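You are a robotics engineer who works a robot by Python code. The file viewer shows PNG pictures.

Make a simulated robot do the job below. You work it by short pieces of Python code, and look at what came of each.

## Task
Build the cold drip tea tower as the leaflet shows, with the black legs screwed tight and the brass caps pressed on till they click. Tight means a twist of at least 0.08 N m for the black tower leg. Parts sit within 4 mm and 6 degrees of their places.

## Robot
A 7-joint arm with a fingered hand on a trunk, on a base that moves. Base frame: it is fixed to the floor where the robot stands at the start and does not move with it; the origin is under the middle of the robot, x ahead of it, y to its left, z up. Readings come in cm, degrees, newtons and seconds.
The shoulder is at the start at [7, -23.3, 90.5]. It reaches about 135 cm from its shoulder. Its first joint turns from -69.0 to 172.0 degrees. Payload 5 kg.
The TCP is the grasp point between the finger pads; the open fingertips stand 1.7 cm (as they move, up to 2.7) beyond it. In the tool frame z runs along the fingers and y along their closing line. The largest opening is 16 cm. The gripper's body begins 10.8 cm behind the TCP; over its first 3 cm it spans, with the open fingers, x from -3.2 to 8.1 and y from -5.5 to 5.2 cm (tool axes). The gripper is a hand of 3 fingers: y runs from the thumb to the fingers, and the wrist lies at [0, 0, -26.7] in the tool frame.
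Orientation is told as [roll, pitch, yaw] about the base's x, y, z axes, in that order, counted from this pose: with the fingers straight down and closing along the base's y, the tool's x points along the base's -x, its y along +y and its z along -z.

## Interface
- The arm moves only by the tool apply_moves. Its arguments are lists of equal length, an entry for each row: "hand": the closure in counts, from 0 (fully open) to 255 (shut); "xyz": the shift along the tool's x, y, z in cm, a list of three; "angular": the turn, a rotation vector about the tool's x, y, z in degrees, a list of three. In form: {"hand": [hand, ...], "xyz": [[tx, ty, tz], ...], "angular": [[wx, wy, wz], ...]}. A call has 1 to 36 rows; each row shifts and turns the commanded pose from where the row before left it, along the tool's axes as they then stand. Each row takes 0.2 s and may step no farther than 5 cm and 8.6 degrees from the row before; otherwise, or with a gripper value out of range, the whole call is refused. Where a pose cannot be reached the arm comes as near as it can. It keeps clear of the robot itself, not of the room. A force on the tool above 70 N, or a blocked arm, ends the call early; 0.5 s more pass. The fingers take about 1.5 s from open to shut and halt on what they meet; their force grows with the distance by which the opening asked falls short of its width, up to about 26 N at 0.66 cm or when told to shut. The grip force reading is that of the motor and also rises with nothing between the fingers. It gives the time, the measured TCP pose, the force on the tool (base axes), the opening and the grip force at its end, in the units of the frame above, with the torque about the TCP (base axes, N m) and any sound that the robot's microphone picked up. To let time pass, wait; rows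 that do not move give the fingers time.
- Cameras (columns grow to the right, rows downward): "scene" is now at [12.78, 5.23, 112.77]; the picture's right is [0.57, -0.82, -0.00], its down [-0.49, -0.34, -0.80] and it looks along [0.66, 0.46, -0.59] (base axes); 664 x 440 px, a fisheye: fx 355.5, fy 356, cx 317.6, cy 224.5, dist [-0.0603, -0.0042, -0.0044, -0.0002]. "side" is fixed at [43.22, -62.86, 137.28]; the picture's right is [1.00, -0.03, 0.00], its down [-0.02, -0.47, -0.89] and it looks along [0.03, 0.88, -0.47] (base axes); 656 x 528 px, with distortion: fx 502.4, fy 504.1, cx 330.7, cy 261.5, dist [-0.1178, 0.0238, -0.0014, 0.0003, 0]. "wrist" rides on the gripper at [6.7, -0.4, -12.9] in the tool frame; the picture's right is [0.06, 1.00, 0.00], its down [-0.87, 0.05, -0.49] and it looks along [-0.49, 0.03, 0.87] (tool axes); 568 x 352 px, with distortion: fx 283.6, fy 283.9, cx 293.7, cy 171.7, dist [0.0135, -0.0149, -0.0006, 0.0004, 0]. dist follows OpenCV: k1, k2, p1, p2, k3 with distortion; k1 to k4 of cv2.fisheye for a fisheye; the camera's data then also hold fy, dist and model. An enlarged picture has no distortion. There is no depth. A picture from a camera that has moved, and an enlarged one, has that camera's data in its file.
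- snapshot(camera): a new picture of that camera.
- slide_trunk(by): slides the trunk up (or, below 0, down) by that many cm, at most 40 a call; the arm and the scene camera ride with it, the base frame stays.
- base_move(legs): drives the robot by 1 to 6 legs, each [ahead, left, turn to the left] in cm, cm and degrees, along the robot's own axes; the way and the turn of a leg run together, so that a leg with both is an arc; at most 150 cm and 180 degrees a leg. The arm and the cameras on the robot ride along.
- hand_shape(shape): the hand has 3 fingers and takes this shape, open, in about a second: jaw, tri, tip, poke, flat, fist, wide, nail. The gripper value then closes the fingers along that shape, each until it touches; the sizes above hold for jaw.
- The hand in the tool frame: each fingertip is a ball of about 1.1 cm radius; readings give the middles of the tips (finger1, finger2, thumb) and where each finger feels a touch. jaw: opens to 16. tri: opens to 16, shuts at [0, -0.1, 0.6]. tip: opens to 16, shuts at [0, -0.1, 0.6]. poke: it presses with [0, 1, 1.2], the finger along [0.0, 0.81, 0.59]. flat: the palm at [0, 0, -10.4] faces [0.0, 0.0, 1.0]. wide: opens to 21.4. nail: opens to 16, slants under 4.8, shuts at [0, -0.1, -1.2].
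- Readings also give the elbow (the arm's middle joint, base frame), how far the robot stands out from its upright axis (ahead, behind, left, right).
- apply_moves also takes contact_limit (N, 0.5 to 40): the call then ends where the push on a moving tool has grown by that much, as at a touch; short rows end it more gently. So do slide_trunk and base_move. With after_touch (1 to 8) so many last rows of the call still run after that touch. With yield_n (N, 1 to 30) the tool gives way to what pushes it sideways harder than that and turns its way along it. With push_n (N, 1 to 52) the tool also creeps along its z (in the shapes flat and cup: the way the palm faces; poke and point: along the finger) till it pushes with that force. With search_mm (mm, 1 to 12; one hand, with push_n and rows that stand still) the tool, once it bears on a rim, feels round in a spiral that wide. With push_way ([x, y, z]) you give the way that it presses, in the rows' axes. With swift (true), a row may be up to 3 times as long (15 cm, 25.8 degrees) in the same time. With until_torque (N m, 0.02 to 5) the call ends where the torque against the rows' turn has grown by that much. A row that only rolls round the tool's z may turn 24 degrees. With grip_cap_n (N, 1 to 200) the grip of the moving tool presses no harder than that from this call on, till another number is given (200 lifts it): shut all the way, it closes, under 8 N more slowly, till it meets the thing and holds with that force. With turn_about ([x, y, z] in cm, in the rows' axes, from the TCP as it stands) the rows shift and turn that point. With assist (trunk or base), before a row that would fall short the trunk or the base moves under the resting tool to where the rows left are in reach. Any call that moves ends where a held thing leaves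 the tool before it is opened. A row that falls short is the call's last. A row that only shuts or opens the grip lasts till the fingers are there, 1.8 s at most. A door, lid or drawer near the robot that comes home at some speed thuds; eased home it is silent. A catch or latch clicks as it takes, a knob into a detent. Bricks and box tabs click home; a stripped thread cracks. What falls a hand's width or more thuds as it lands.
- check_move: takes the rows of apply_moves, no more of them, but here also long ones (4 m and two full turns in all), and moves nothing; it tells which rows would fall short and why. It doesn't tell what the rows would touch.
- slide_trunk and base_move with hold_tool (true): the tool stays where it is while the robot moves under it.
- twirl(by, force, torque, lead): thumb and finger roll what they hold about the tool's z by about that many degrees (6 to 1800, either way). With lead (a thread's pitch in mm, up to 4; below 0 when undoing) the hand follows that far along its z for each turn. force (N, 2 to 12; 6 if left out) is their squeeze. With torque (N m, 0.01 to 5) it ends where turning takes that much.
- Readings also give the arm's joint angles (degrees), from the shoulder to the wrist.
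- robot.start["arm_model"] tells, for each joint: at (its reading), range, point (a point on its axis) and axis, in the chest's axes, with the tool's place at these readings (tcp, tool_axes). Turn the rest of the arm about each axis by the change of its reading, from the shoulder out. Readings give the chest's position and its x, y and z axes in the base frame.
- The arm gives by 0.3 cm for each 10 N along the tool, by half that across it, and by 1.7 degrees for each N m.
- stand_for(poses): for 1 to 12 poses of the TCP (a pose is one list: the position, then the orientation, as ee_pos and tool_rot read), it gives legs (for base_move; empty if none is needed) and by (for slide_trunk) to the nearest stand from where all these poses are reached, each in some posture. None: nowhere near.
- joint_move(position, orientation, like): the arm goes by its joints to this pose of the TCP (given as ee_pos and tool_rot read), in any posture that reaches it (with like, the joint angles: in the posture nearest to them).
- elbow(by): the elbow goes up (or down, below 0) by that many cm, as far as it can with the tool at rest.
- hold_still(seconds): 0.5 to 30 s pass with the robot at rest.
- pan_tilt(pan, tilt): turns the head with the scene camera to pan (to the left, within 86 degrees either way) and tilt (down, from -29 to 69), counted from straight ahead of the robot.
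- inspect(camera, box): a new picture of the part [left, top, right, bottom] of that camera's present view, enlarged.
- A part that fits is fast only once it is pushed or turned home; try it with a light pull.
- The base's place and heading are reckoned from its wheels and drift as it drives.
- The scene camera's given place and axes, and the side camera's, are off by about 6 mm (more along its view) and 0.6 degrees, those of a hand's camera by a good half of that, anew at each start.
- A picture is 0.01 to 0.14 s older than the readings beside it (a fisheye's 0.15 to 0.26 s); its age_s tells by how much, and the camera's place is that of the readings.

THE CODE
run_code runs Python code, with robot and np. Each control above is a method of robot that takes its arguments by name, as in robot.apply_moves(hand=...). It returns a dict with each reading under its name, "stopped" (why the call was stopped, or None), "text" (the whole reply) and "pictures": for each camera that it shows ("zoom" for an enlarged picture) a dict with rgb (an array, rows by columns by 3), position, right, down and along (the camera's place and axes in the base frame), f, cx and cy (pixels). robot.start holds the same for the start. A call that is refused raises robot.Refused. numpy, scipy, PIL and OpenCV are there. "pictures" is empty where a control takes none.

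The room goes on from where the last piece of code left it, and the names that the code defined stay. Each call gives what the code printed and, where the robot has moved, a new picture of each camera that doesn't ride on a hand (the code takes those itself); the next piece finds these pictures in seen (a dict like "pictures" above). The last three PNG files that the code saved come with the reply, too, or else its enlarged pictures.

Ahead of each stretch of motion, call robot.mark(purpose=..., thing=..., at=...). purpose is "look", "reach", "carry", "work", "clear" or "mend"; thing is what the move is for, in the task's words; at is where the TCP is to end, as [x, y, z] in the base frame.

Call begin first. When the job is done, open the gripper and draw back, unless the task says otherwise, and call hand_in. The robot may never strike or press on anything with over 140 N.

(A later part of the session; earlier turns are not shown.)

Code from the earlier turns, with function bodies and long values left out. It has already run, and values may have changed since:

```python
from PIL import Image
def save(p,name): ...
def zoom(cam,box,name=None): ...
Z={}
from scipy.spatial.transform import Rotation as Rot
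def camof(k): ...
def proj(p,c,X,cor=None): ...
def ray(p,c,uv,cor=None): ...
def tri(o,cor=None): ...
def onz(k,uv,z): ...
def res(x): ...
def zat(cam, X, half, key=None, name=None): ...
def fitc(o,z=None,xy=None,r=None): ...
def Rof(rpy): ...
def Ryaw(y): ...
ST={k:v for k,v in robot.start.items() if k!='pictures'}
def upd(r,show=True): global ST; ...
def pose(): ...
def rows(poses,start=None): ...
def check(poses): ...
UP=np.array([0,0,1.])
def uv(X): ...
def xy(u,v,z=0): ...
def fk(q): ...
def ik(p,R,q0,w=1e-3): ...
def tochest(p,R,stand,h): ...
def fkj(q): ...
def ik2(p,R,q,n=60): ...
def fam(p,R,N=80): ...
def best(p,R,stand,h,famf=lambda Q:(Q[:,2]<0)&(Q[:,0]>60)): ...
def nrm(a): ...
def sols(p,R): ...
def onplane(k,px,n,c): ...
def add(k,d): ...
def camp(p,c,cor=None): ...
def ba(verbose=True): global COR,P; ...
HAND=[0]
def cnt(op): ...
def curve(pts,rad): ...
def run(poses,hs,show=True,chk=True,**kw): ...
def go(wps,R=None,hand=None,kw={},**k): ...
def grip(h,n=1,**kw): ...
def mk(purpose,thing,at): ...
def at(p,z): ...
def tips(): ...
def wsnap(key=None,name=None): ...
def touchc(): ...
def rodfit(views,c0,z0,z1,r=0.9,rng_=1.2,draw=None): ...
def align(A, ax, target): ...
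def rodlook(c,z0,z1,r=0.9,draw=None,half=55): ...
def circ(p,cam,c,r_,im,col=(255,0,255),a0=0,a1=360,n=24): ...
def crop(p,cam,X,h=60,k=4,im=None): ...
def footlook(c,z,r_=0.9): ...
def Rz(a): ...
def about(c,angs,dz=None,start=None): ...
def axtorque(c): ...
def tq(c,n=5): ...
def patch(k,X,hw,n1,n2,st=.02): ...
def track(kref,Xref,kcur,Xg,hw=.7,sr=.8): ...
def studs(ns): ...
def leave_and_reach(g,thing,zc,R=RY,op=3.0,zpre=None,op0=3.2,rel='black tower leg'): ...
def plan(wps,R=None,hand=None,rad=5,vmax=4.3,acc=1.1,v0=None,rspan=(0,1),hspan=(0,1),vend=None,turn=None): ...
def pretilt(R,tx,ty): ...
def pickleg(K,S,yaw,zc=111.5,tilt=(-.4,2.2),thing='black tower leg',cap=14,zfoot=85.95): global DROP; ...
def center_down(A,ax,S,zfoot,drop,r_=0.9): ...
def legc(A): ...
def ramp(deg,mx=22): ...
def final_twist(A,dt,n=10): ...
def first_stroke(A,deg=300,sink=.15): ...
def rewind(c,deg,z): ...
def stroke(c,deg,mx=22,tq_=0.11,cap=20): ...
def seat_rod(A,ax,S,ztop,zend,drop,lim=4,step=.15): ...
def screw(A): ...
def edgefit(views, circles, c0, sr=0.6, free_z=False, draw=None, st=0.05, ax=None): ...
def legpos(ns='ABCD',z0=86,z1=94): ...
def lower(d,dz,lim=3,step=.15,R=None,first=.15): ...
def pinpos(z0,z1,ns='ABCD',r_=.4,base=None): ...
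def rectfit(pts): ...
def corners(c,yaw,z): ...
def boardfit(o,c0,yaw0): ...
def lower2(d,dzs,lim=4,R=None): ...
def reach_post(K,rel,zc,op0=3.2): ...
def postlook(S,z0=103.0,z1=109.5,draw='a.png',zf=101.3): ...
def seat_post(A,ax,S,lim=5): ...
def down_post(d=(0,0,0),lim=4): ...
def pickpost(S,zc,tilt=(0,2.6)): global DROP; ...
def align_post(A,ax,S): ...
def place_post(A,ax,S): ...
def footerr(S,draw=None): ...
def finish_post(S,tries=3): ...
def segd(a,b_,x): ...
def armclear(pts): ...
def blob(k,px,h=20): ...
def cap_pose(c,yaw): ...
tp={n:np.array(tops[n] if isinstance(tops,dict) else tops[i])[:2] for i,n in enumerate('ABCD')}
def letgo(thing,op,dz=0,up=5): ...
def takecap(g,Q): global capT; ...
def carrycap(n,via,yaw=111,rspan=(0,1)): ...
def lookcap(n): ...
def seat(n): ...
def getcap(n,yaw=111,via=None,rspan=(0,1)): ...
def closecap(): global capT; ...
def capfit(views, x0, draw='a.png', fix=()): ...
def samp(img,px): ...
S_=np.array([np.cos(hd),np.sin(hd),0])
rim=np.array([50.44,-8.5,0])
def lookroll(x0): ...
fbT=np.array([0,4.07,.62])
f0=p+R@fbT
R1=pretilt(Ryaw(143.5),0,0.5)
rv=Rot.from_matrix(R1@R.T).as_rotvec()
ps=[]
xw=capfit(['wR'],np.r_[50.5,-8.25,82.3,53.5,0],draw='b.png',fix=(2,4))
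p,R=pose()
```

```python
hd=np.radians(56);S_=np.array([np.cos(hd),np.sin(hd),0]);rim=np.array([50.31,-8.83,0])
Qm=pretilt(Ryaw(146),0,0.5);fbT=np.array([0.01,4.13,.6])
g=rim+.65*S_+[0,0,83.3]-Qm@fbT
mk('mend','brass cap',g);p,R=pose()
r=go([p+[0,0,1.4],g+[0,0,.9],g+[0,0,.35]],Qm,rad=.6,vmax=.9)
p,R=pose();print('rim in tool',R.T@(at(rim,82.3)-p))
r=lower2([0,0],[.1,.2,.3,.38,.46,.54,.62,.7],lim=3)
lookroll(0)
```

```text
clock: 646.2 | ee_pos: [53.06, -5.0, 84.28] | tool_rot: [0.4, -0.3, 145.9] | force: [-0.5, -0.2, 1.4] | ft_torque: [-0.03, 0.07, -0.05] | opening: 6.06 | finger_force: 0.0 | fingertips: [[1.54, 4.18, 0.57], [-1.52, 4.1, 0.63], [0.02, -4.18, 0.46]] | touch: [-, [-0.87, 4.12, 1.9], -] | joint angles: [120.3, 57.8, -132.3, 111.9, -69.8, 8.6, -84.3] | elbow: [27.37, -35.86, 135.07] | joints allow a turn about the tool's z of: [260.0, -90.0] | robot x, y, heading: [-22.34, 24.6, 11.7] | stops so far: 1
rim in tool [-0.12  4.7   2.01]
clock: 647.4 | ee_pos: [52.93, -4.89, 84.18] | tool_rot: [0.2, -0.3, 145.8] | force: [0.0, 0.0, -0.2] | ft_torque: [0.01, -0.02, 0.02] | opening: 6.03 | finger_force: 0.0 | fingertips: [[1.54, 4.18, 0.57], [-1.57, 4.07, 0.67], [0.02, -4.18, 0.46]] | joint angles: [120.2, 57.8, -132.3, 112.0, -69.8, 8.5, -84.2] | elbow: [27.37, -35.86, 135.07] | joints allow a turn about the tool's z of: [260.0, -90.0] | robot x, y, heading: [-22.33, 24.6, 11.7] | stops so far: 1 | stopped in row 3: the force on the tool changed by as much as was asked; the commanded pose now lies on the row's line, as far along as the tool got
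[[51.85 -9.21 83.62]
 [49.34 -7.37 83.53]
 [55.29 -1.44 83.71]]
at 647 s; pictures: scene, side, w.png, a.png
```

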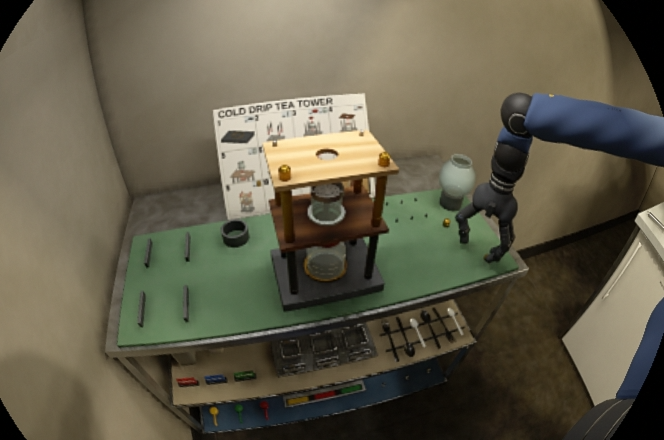

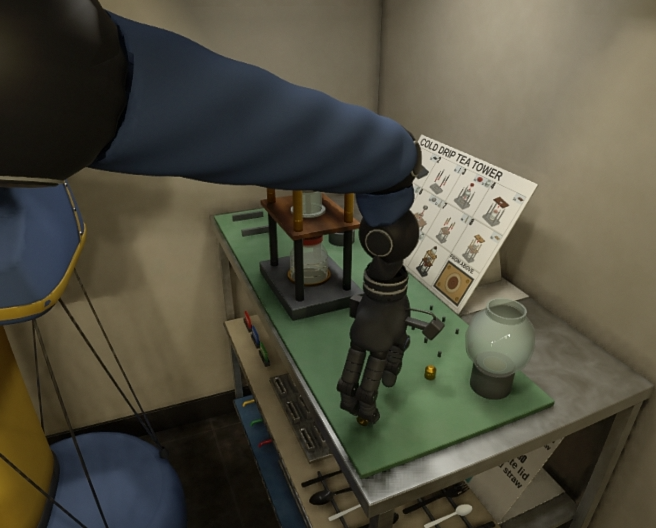

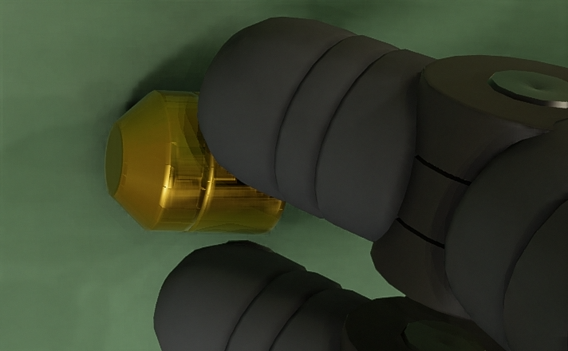

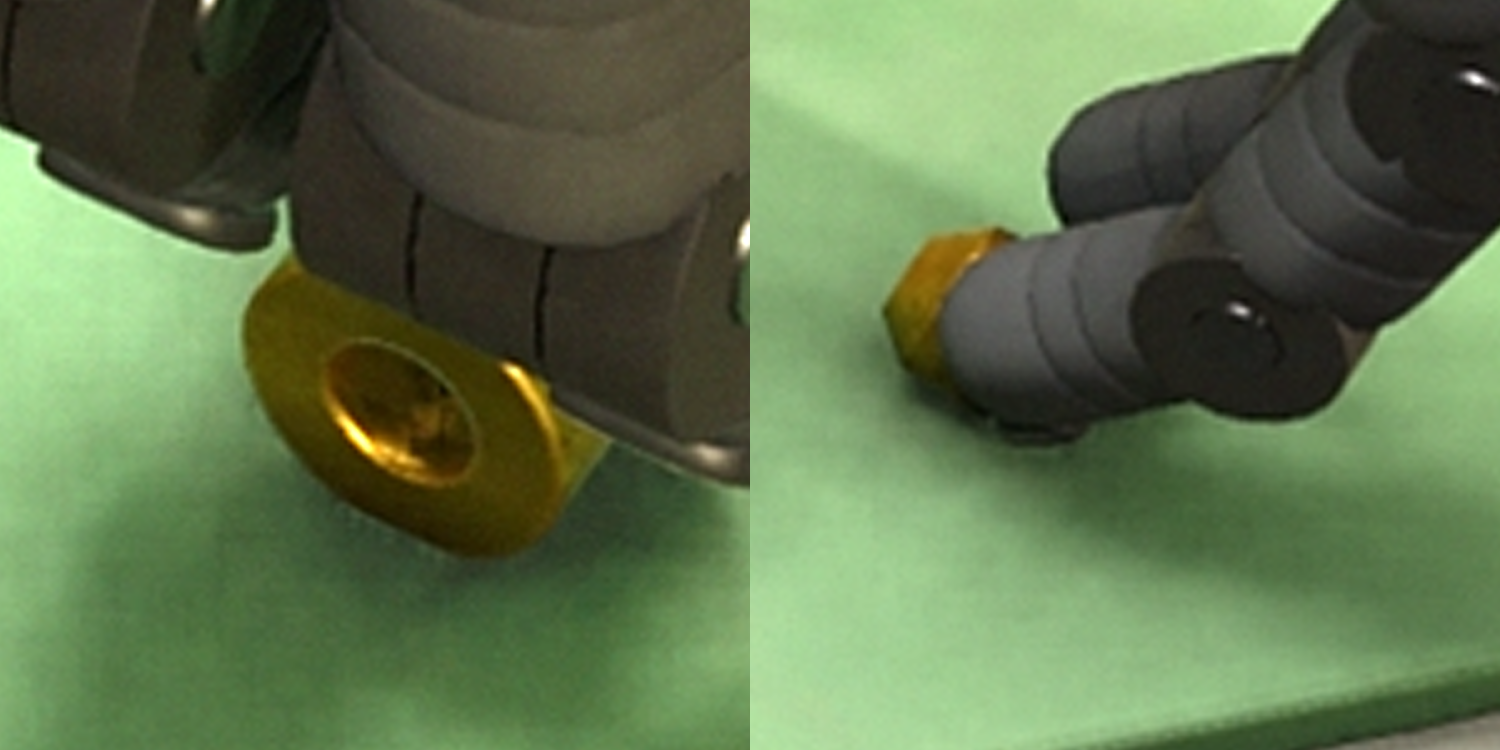

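```python
p,R=pose()
ds=(0,0,0,.04,.1,.2,.3,.4,.5,.6,.7,.8,.9,1.0)
r=run([(p-S_*d,R) for d in ds],[HAND[0]]*len(ds),push_n=3.5)
lookroll(0)
```

```text
clock: 650.7 | ee_pos: [52.46, -5.63, 83.72] | tool_rot: [0.4, -0.3, 146.0] | force: [0.0, 0.2, 2.7] | ft_torque: [-0.01, 0.02, 0.05] | opening: 6.06 | finger_force: 0.1 | fingertips: [[1.49, 4.15, 0.67], [-1.49, 4.2, 0.73], [0.02, -4.18, 0.46]] | touch: [[0.86, 3.89, 1.25], [-0.92, 3.79, 1.15], -] | joint angles: [120.0, 58.8, -132.5, 112.5, -69.9, 7.8, -84.8] | elbow: [26.65, -36.63, 134.39] | joints allow a turn about the tool's z of: [260.0, -90.0] | robot x, y, heading: [-22.33, 24.6, 11.7] | stops so far: 1
[[51.37 -9.91 83.07]
 [48.87 -8.28 83.03]
 [54.81 -2.18 83.23]]
[array([50.99, -9.34, 82.49]), array([49.57, -8.26, 82.6 ]), None]
at 651 s; pictures: scene, side, w.png, a.png
```

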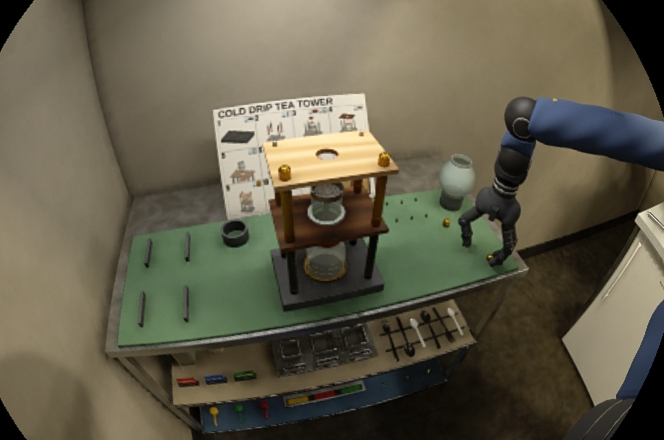

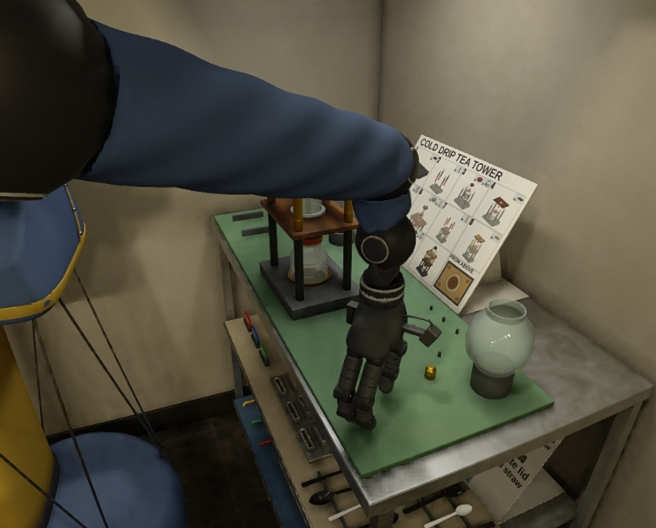

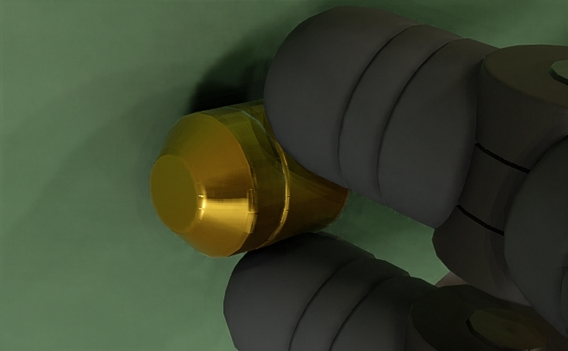

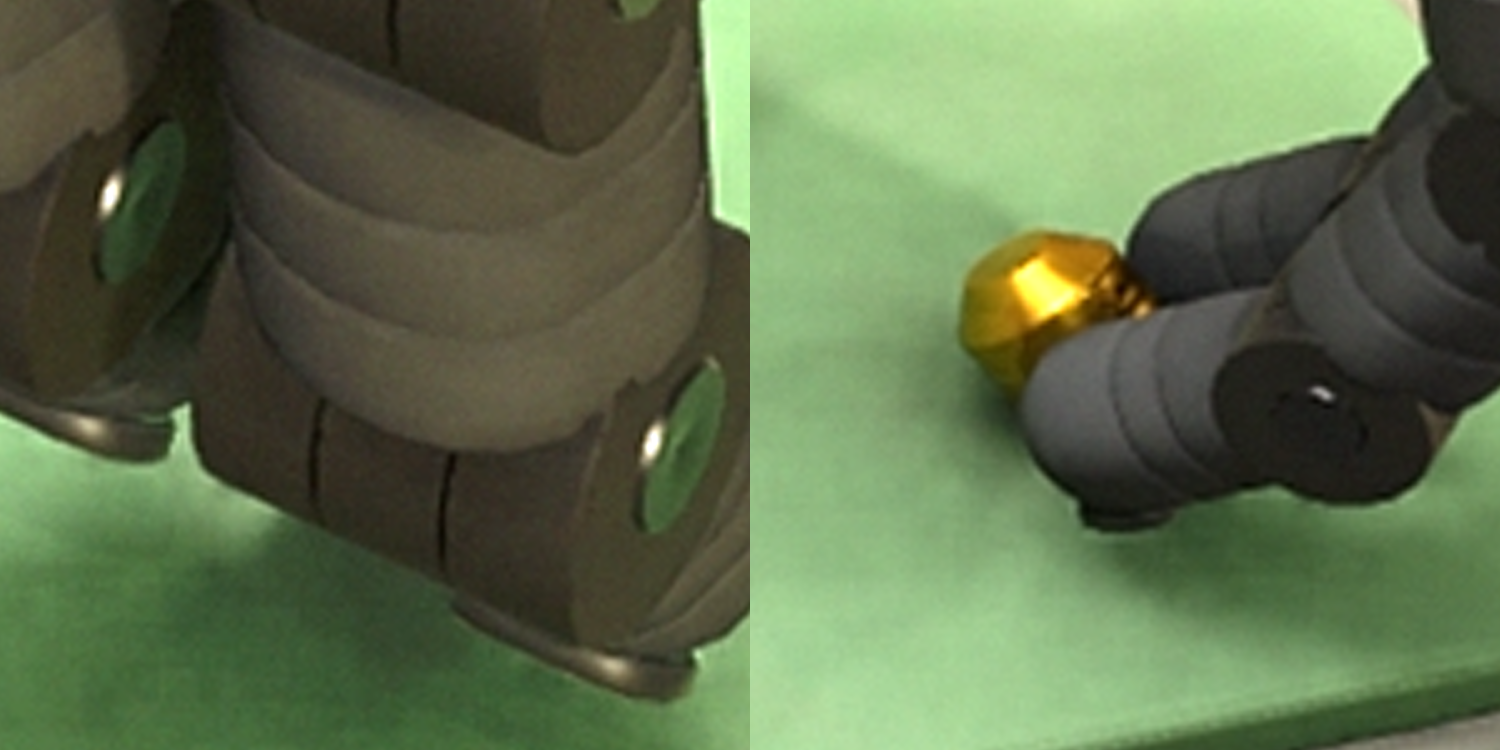

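```python
def tipfit(k,pts):
    # top flat centre seen in the wrist picture + pivot on the mat
    pass
Xt=tri({'wR':(175,193),'sR':tuple(proj(Z['sR'],'scene',rim+[0,0,82.6])+(np.array([1000-750,282])-375)/5)});print('top centre',Xt)
for th in range(20,60,5):
    t=np.radians(th);zt=81.35+2.1*np.sin(t)+.95*np.cos(t);X_=onz('wR',(175,193),zt)
    piv=X_-S_*(2.1*np.cos(t)-.95*np.sin(t));piv[2]=81.35
    a=S_*np.cos(t)+UP*np.sin(t);n_=-S_*np.sin(t)+UP*np.cos(t);f=tips()[:2].mean(0)-piv
    sh=piv+n_*.95+a*1.5
    tt=np.linspace(0,2*np.pi,60);b=np.cross(n_,a)
    px=proj(Z['wR'],'wrist',sh+.95*(np.cos(tt)[:,None]*b+np.sin(tt)[:,None]*n_));px2=proj(Z['wR'],'wrist',X_+.48*(np.cos(tt)[:,None]*b+np.sin(tt)[:,None]*n_))
    print(th,piv,'ball s,h',round(f@a,2),round(f@n_,2),'shoulder x',px[:,0].min().round(),px[:,0].max().round(),'flat',px2[:,0].min().round(),px2[:,0].max().round())
```

```text
top centre [51.09 -7.51 83.08]
20 [50.12 -8.85 81.35] ball s,h 0.39 1.67 shoulder x 179.0 257.0 flat 157.0 194.0
25 [50.27 -8.74 81.35] ball s,h 0.37 1.7 shoulder x 172.0 260.0 flat 154.0 197.0
30 [50.43 -8.62 81.35] ball s,h 0.36 1.75 shoulder x 165.0 264.0 flat 151.0 200.0
35 [50.58 -8.49 81.35] ball s,h 0.36 1.83 shoulder x 158.0 266.0 flat 149.0 203.0
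40 [50.73 -8.35 81.35] ball s,h 0.36 1.91 shoulder x 151.0 268.0 flat 146.0 205.0
45 [50.88 -8.21 81.35] ball s,h 0.38 2.02 shoulder x 144.0 269.0 flat 144.0 208.0
50 [51.02 -8.06 81.35] ball s,h 0.43 2.13 shoulder x 137.0 269.0 flat 142.0 210.0
55 [51.15 -7.9  81.35] ball s,h 0.49 2.26 shoulder x 130.0 268.0 flat 140.0 211.0
at 651 s; pictures: none, as the robot has not moved
```

```python
p,R=pose()
ds=np.arange(1,9)*.05
r=run([(p-S_*d-UP*d*.45,R) for d in ds],[HAND[0]]*len(ds),push_n=3.0)
lookroll(0)
```

```text
clock: 653.2 | ee_pos: [52.14, -6.05, 83.39] | tool_rot: [0.4, -0.2, 146.0] | force: [0.3, -1.3, 2.1] | ft_torque: [-0.1, 0.04, 0.03] | opening: 6.03 | finger_force: 0.0 | fingertips: [[1.48, 4.12, 0.62], [-1.56, 4.15, 0.63], [0.02, -4.18, 0.46]] | touch: [[0.84, 3.62, 1.12], [-0.91, 3.6, 1.1], -] | joint angles: [119.9, 59.2, -132.5, 112.7, -70.0, 7.5, -85.0] | elbow: [26.66, -36.71, 134.41] | joints allow a turn about the tool's z of: [260.0, -80.0] | robot x, y, heading: [-22.33, 24.6, 11.7] | stops so far: 1
[[ 51.06 -10.3   82.79]
 [ 48.52  -8.62  82.79]
 [ 54.49  -2.6   82.9 ]]
[array([50.8 , -9.53, 82.29]), array([49.37, -8.53, 82.32]), None]
at 653 s; pictures: scene, side, w.png, a.png
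```

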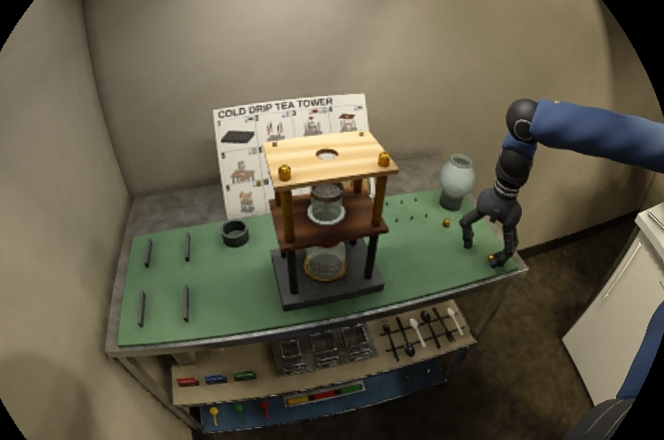

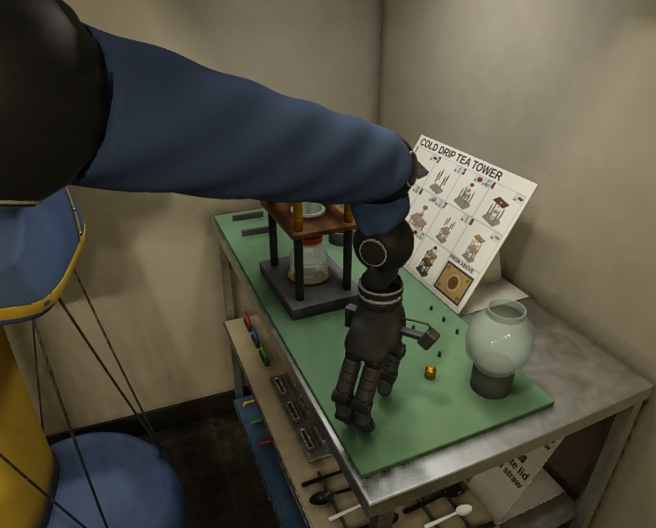

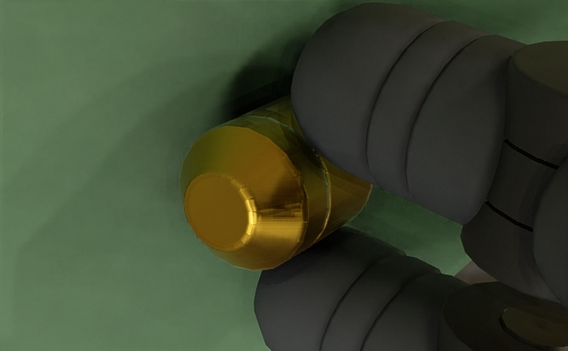

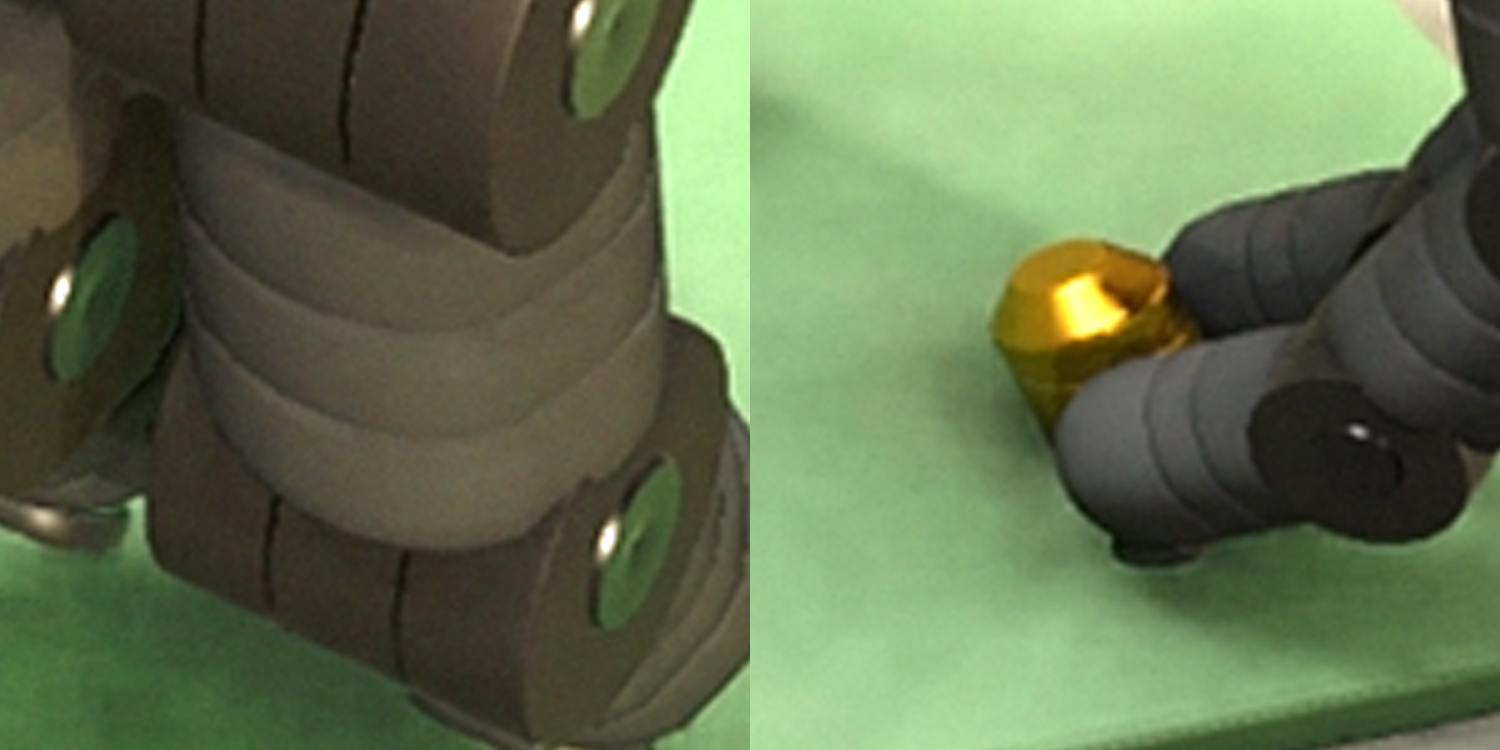

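```python
p,R=pose()
ds=np.arange(1,8)*.05
r=run([(p-S_*d-UP*d*.7,R) for d in ds],[HAND[0]]*len(ds),push_n=3.0)
lookroll(0)
```

```text
clock: 654.9 | ee_pos: [52.06, -6.46, 83.17] | tool_rot: [0.4, -0.3, 146.0] | force: [-1.0, 0.0, 0.9] | ft_torque: [-0.05, 0.01, 0.0] | opening: 5.99 | finger_force: 0.0 | fingertips: [[1.48, 4.12, 0.62], [-1.48, 3.98, 0.63], [0.02, -4.18, 0.46]] | touch: [[0.92, 3.5, 1.02], [-0.94, 3.41, 0.87], -] | joint angles: [119.9, 59.7, -132.6, 112.8, -70.0, 7.3, -85.3] | elbow: [26.44, -37.3, 133.82] | joints allow a turn about the tool's z of: [260.0, -80.0] | robot x, y, heading: [-22.33, 24.6, 11.7] | stops so far: 1
[[ 50.98 -10.71  82.57]
 [ 48.6   -8.93  82.58]
 [ 54.41  -3.01  82.68]]
[array([50.86, -9.88, 82.17]), array([49.37, -8.76, 82.33]), None]
at 655 s; pictures: scene, side, w.png, a.png
```

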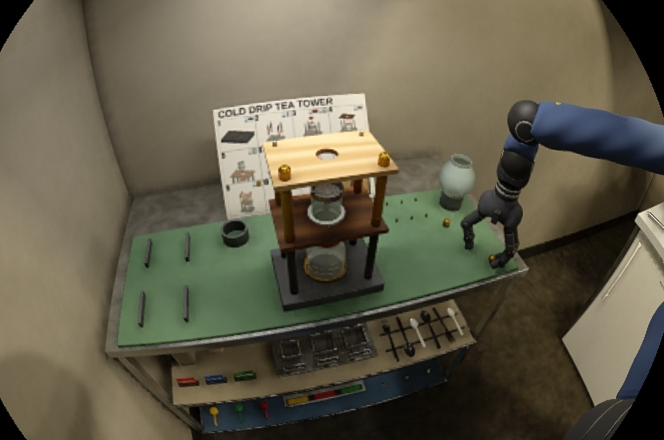

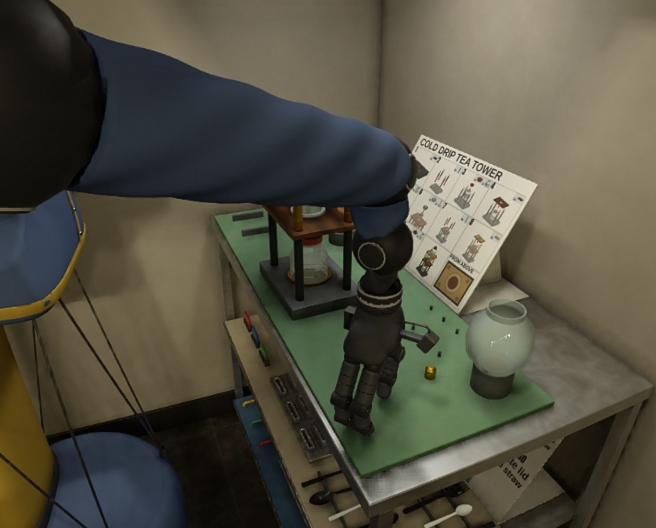

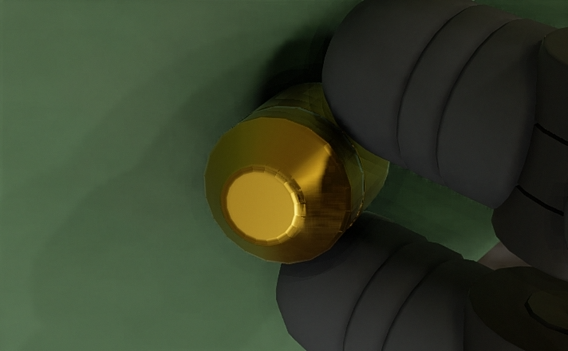

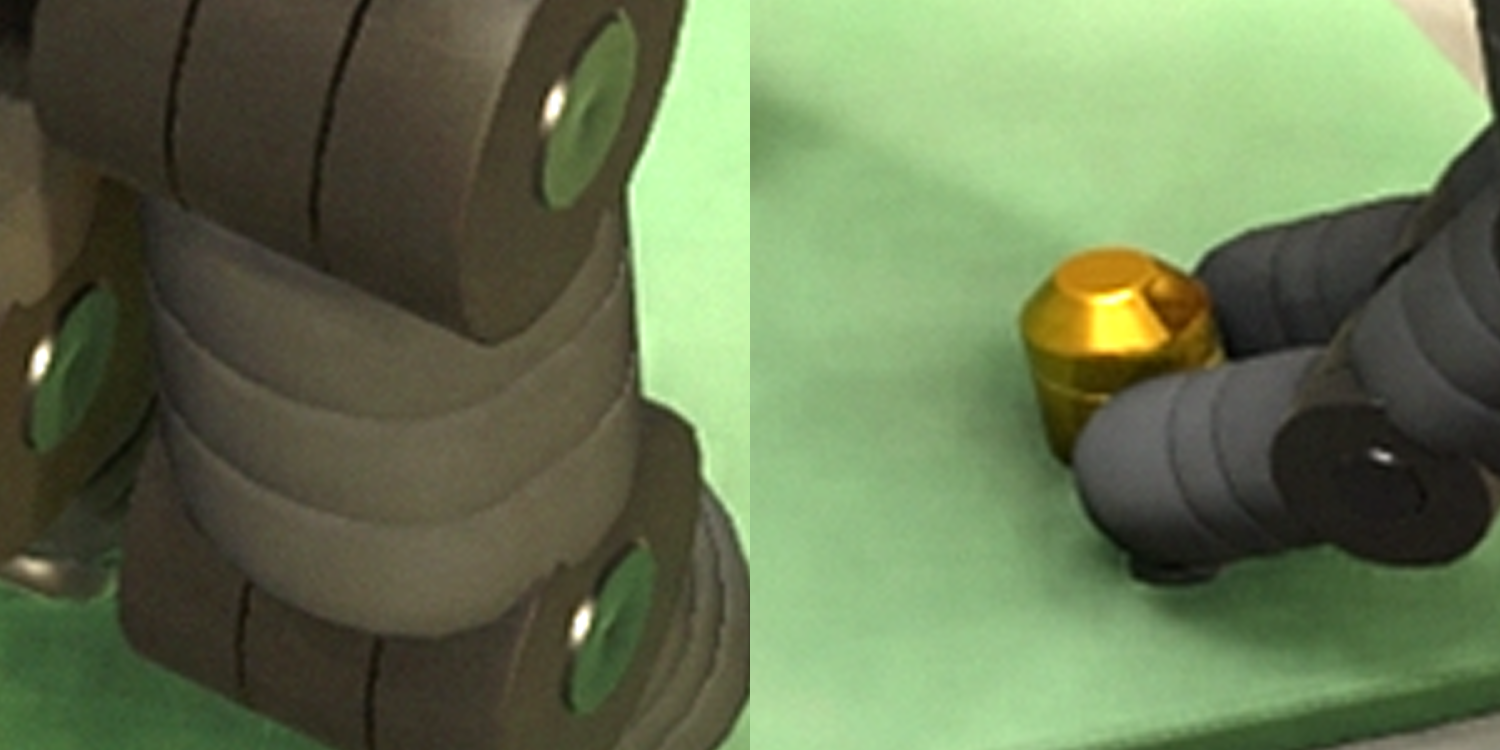

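```python
p,R=pose();Qm=pretilt(Ryaw(146),0,2.2);rv=Rot.from_matrix(Qm@R.T).as_rotvec()
ds=(.1,.25,.45,.7,1.05,1.6,2.2,2.75,3.1,3.2);zs=(0,.05,.1,.15,.25,.3,.35,.35,.35,.35);ops=(6,6,6,6,6,5.4,4.6,3.8,3.2,3.0)
ps=[(p-S_*d+UP*z,Rot.from_rotvec(rv*np.clip((d-1)/2,0,1)).as_matrix()@R) for d,z in zip(ds,zs)]
r=run(ps,[HAND[0] if o==6 else cnt(o) for o in ops])
c=np.array([49.9,-9.4,82.6]);zat('wrist',c,60,'wR','w.png');e=edgefit(['wR'],[(83.42,.45),(82.87,.95)],c,sr=.6,draw='a.png');print(e)
p,R=pose();print(R.T@(at(e,82.5)-p))
```

```text
clock: 657.5 | ee_pos: [50.2, -8.87, 83.64] | tool_rot: [2.1, 0.2, 145.8] | force: [0.1, -0.4, 0.9] | ft_torque: [0.03, 0.01, 0.03] | opening: 3.18 | finger_force: 0.7 | fingertips: [[1.5, 2.43, 0.6], [-1.48, 2.39, 0.48], [-0.05, -2.5, 0.42]] | joint angles: [121.2, 62.1, -133.2, 114.4, -72.8, 6.3, -86.2] | elbow: [24.67, -38.7, 133.89] | joints allow a turn about the tool's z of: [260.0, -80.0] | robot x, y, heading: [-22.33, 24.6, 11.7] | stops so far: 1
[50.08 -9.31  0.  ]
[0.14 0.39 1.16]
at 657 s; pictures: scene, side, w.png, a.png
```

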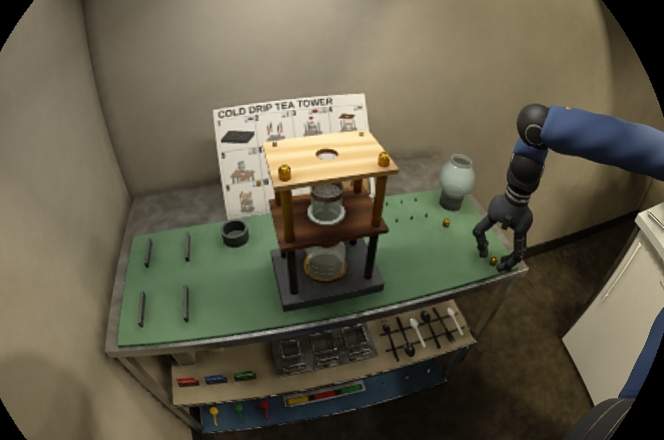

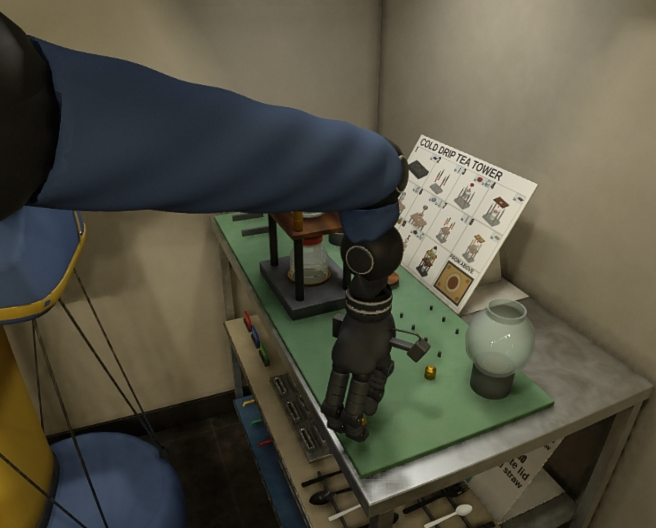

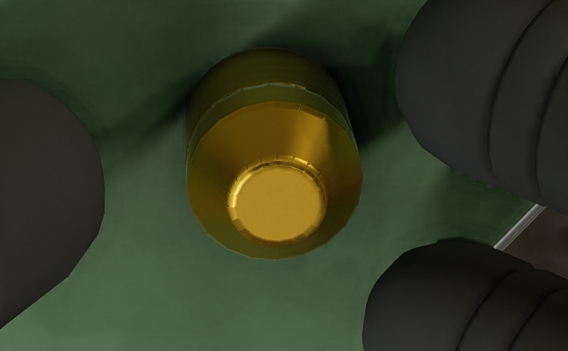

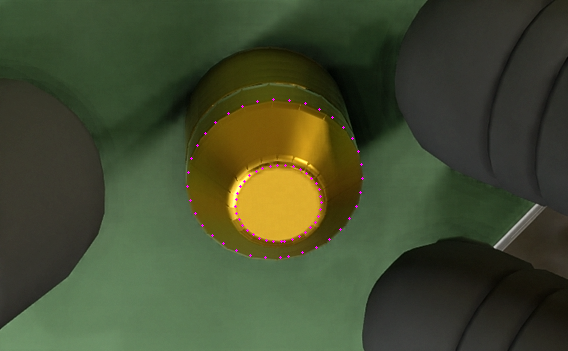

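```python
p,R=pose();d=R@np.array([.1,0,0])
mk('reach','brass cap',at(p+d,83.0))
r=lower2(d[:2],[.2,.35,.45,.53,.61,.69,.77,.85,.93],lim=2.5)
zmat=pose()[0][2]
r=grip(255,2,grip_cap_n=7)
p,R=pose();print([None if t is None else p+R@np.array(t) for t in ST['touch']]);print(tips())
zat('wrist',c,60,'wR','w.png');zat('scene',c,55,'sR')
Image.fromarray(crop(Z['sR'],'scene',c,75,5,np.clip(Z['sR']['rgb']*2.0,0,255).astype(np.uint8))).save('a.png')
```

```text
clock: 658.9 | ee_pos: [50.34, -8.98, 83.19] | tool_rot: [1.8, 0.2, 145.9] | force: [-0.5, 0.3, 2.2] | ft_torque: [0.06, -0.04, -0.01] | opening: 3.07 | finger_force: 0.2 | fingertips: [[1.44, 2.56, 0.57], [-1.48, 2.44, 0.57], [0.04, -2.73, 0.48]] | touch: [-, -, [-0.3, -3.04, 1.79]] | joint angles: [120.8, 62.1, -133.2, 114.2, -72.4, 6.0, -86.4] | elbow: [24.63, -38.59, 133.38] | joints allow a turn about the tool's z of: [260.0, -80.0] | robot x, y, heading: [-22.34, 24.6, 11.7] | stops so far: 1 | stopped in row 5: the force on the tool changed by as much as was asked; the commanded pose now lies on the row's line, as far along as the tool got
clock: 660.6 | ee_pos: [50.37, -8.97, 83.2] | tool_rot: [1.8, 0.3, 145.9] | force: [1.1, 1.0, 2.2] | mean force: [0.79, 1.07, 3.06] | ft_torque: [0.02, -0.07, -0.01] | opening: 0.67 | finger_force: 7.1 | fingertips: [[1.53, 1.31, 0.56], [-1.51, 1.25, 0.6], [0.0, -1.6, 0.51]] | touch: [[0.77, 0.74, 0.61], [-0.82, 0.92, 0.57], [-0.08, -0.86, 0.89]] | joint angles: [120.8, 62.1, -133.2, 114.2, -72.4, 6.0, -86.4] | elbow: [24.63, -38.59, 133.38] | joints allow a turn about the tool's z of: [260.0, -80.0] | robot x, y, heading: [-22.33, 24.6, 11.7] | stops so far: 1
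[array([ 50.58, -10.03,  82.62]), array([49.17, -9.29, 82.65]), array([50.77, -8.24, 82.28])]
[[ 50.9  -10.93  82.69]
 [ 48.41  -9.18  82.63]
 [ 51.26  -7.66  82.64]]
at 661 s; pictures: scene, side, w.png, a.png
```

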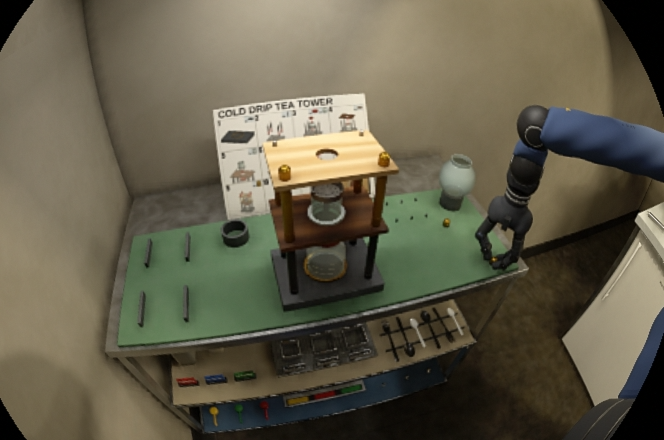

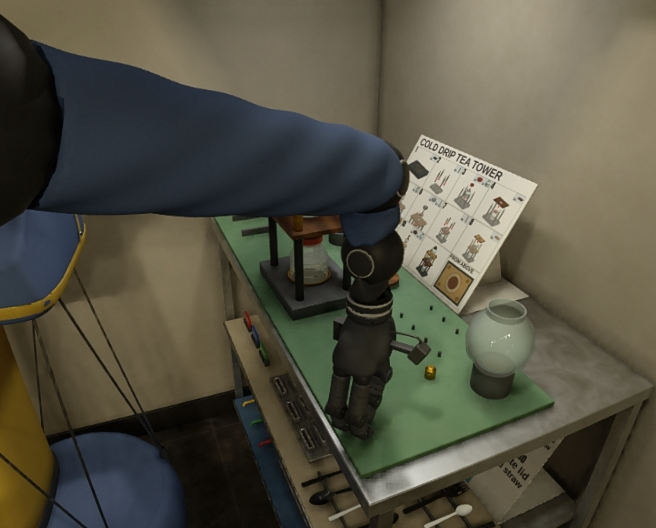

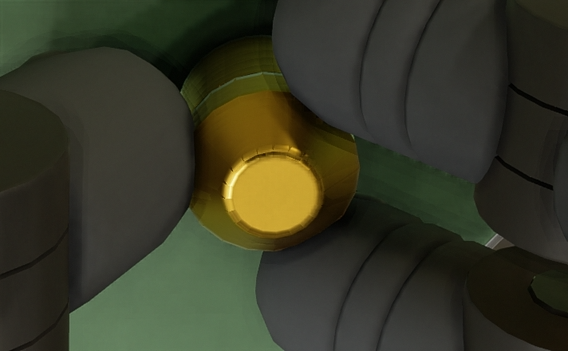

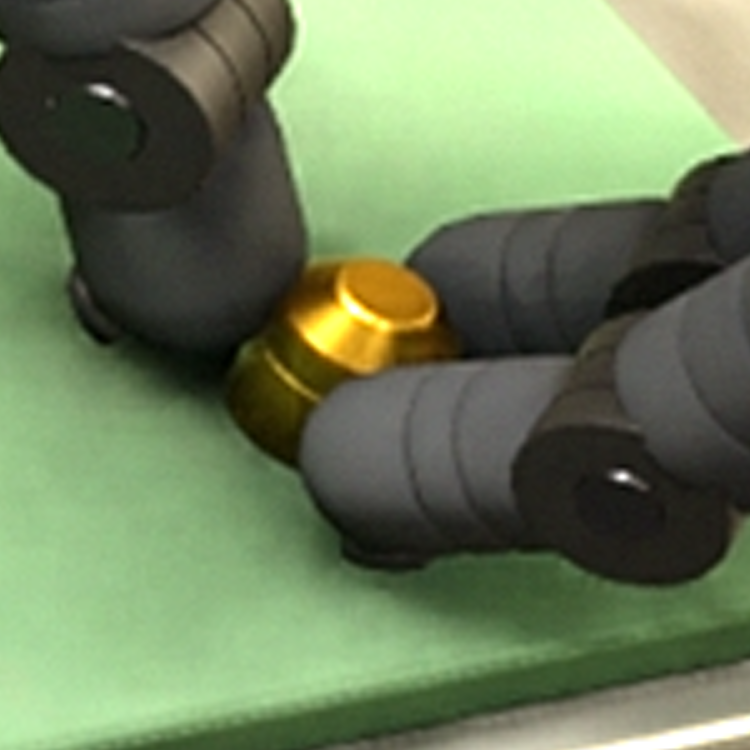

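```python
p,R=pose();e=edgefit(['wR'],[(83.42,.45),(82.87,.95)],c,sr=.6);capT=R.T@(at(e,81.35)-p);print(capT)
def inhand(draw='a.png'):
    # cap's bottom centre from the wrist view; z from the size of its rings
    p,R=pose();cb=p+R@capT;zat('wrist',cb+[0,0,1.3],60,'wR');zat('scene',cb+[0,0,1],55,'sR');zat('side',cb+[0,0,1],55,'dR')
    ims=[]
    for k,cam in(('dR','side'),('sR','scene')):
        im=np.clip(Z[k]['rgb']*2.2,0,255).astype(np.uint8).copy();circ(Z[k],cam,cb,.95,im);ims.append(crop(Z[k],cam,cb+[0,0,.8],60,5,im))
    im=np.clip(Z['wR']['rgb']*1.5,0,255).astype(np.uint8).copy();circ(Z['wR'],'wrist',cb+[0,0,1.52],.95,im);circ(Z['wR'],'wrist',cb+[0,0,2.07],.45,im);ims.append(crop(Z['wR'],'wrist',cb+[0,0,1.3],150,2,im))
    Image.fromarray(np.concatenate(ims,1)).save(draw)
inhand('b.png')
Qp=pretilt(Ryaw(111),0,1.8)
mk('carry','brass cap',at(tp['B'],112.22)-Qp@capT)
r=run([(p+[0,0,z],R) for z in(.2,.5,.9,1.4,1.9,2.3,2.6,2.8,2.9)],[255]*9)
inhand()
```

```text
[0.07 0.34 1.86]
clock: 662.7 | ee_pos: [50.31, -8.99, 86.0] | tool_rot: [2.0, 0.3, 145.9] | force: [0.0, 0.0, -0.9] | ft_torque: [-0.03, -0.01, -0.01] | opening: 0.66 | finger_force: 7.1 | fingertips: [[1.53, 1.31, 0.56], [-1.51, 1.25, 0.6], [0.0, -1.6, 0.51]] | touch: [[0.81, 0.75, 0.61], [-0.75, 0.89, 0.65], [-0.07, -0.62, 0.45]] | joint angles: [122.9, 62.4, -131.9, 114.7, -75.1, 7.8, -86.3] | elbow: [23.85, -39.26, 134.37] | joints allow a turn about the tool's z of: [260.0, -80.0] | robot x, y, heading: [-22.33, 24.6, 11.7] | stops so far: 1
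at 663 s; pictures: scene, side, b.png, a.png
```

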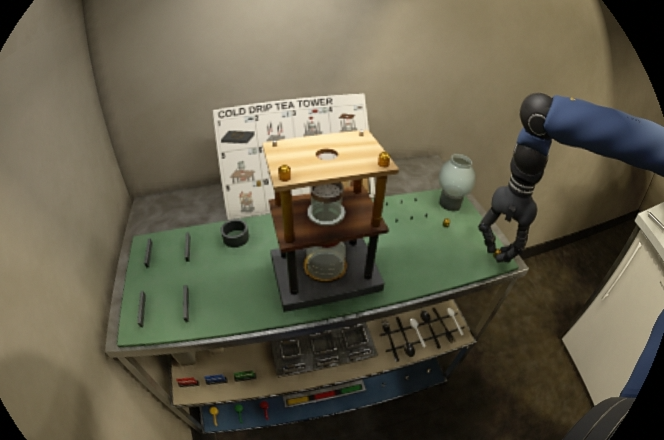

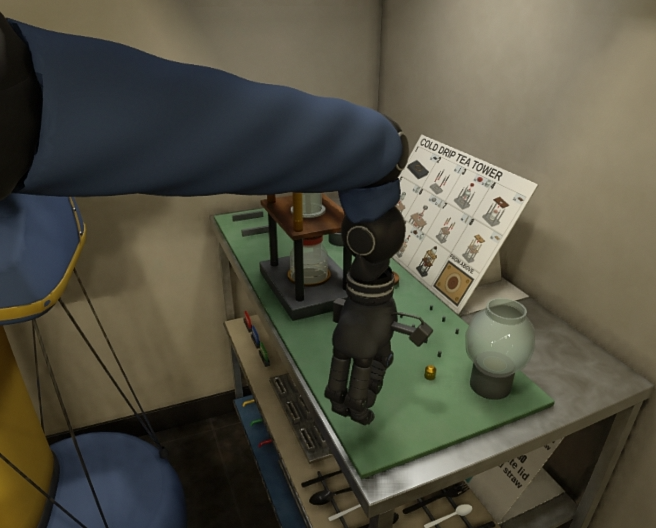

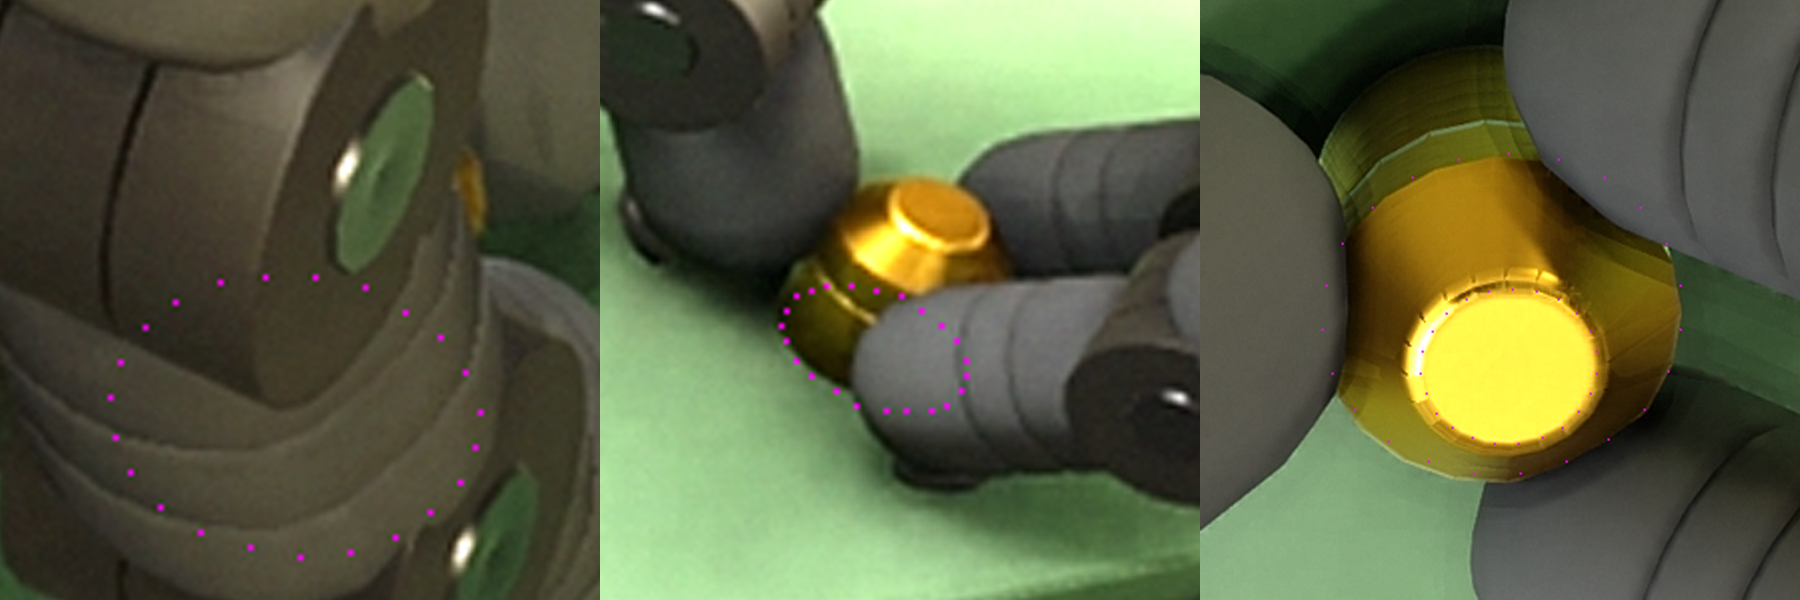

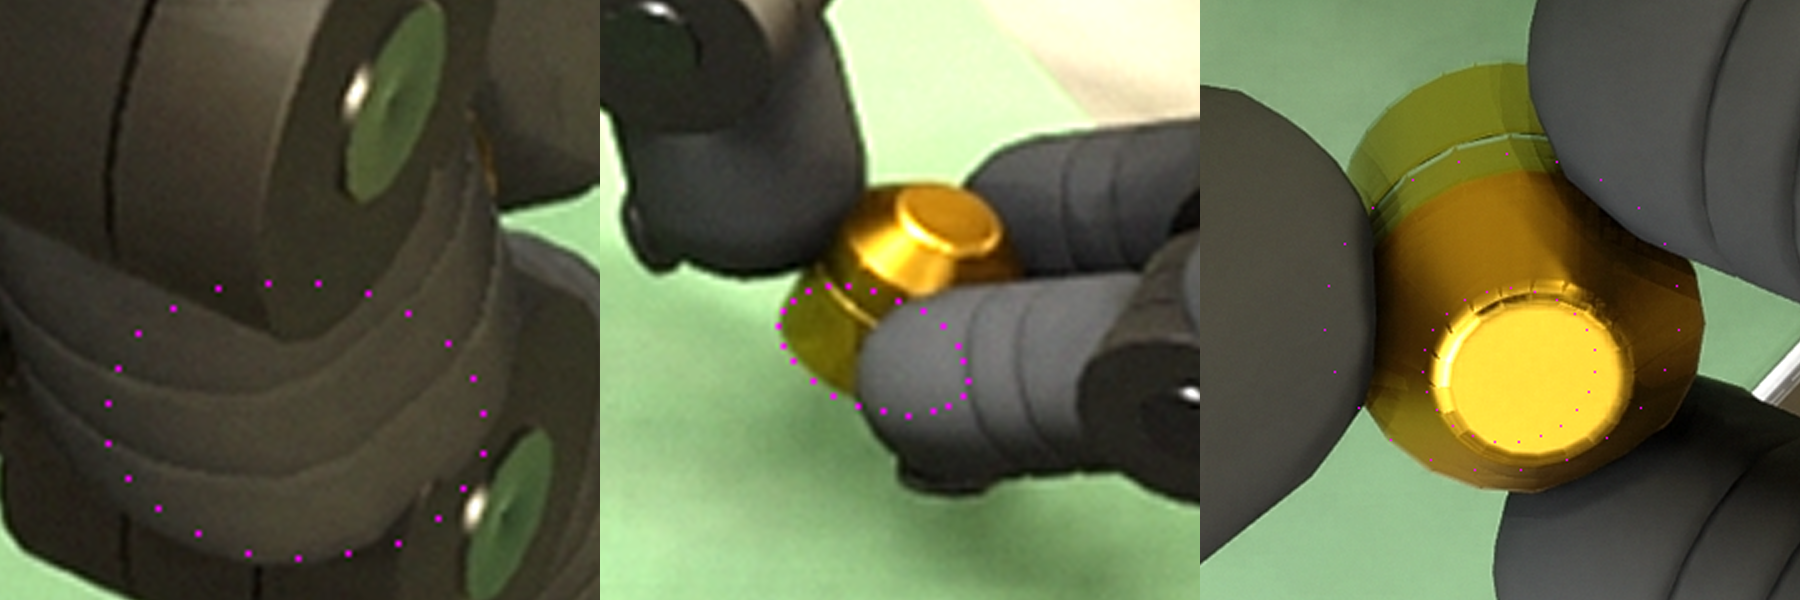

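```python
capT=np.array([0.0,.45,1.85])
p,R=pose();hov=at(tp['B'],114.3)-Qp@capT
r=go([p+[1,1,5],np.array([50,12,119.5]),at(hov,119.5),hov],Qp,rad=6,vmax=3.6,acc=.8,v0=.5)
if not r['stopped']: cb,pin,cm=lookcap('B')
```

```text
clock: 668.0 | ee_pos: [44.72, 41.69, 116.23] | tool_rot: [1.9, -0.2, 111.6] | force: [-0.7, -0.6, -1.3] | ft_torque: [0.03, -0.02, 0.01] | opening: 0.71 | finger_force: 7.0 | fingertips: [[1.51, 1.2, 0.63], [-1.51, 1.25, 0.6], [0.0, -1.6, 0.51]] | touch: [[0.82, 0.79, 0.6], [-0.81, 0.8, 0.59], [0.0, -0.55, 0.52]] | joint angles: [136.8, 14.3, -116.7, 101.8, -67.9, 43.0, -15.0] | elbow: [30.01, 1.12, 159.76] | joints allow a turn about the tool's z of: [190.0, -170.0] | robot x, y, heading: [-22.34, 24.6, 11.8] | stops so far: 1
kin [ 44.24  41.51 114.4 ]
pin [ 44.24  41.62 112.62] [44.22 41.58]
cap [ 44.28  41.81 114.52]
at 668 s; pictures: scene, side, a.png, w.png
```

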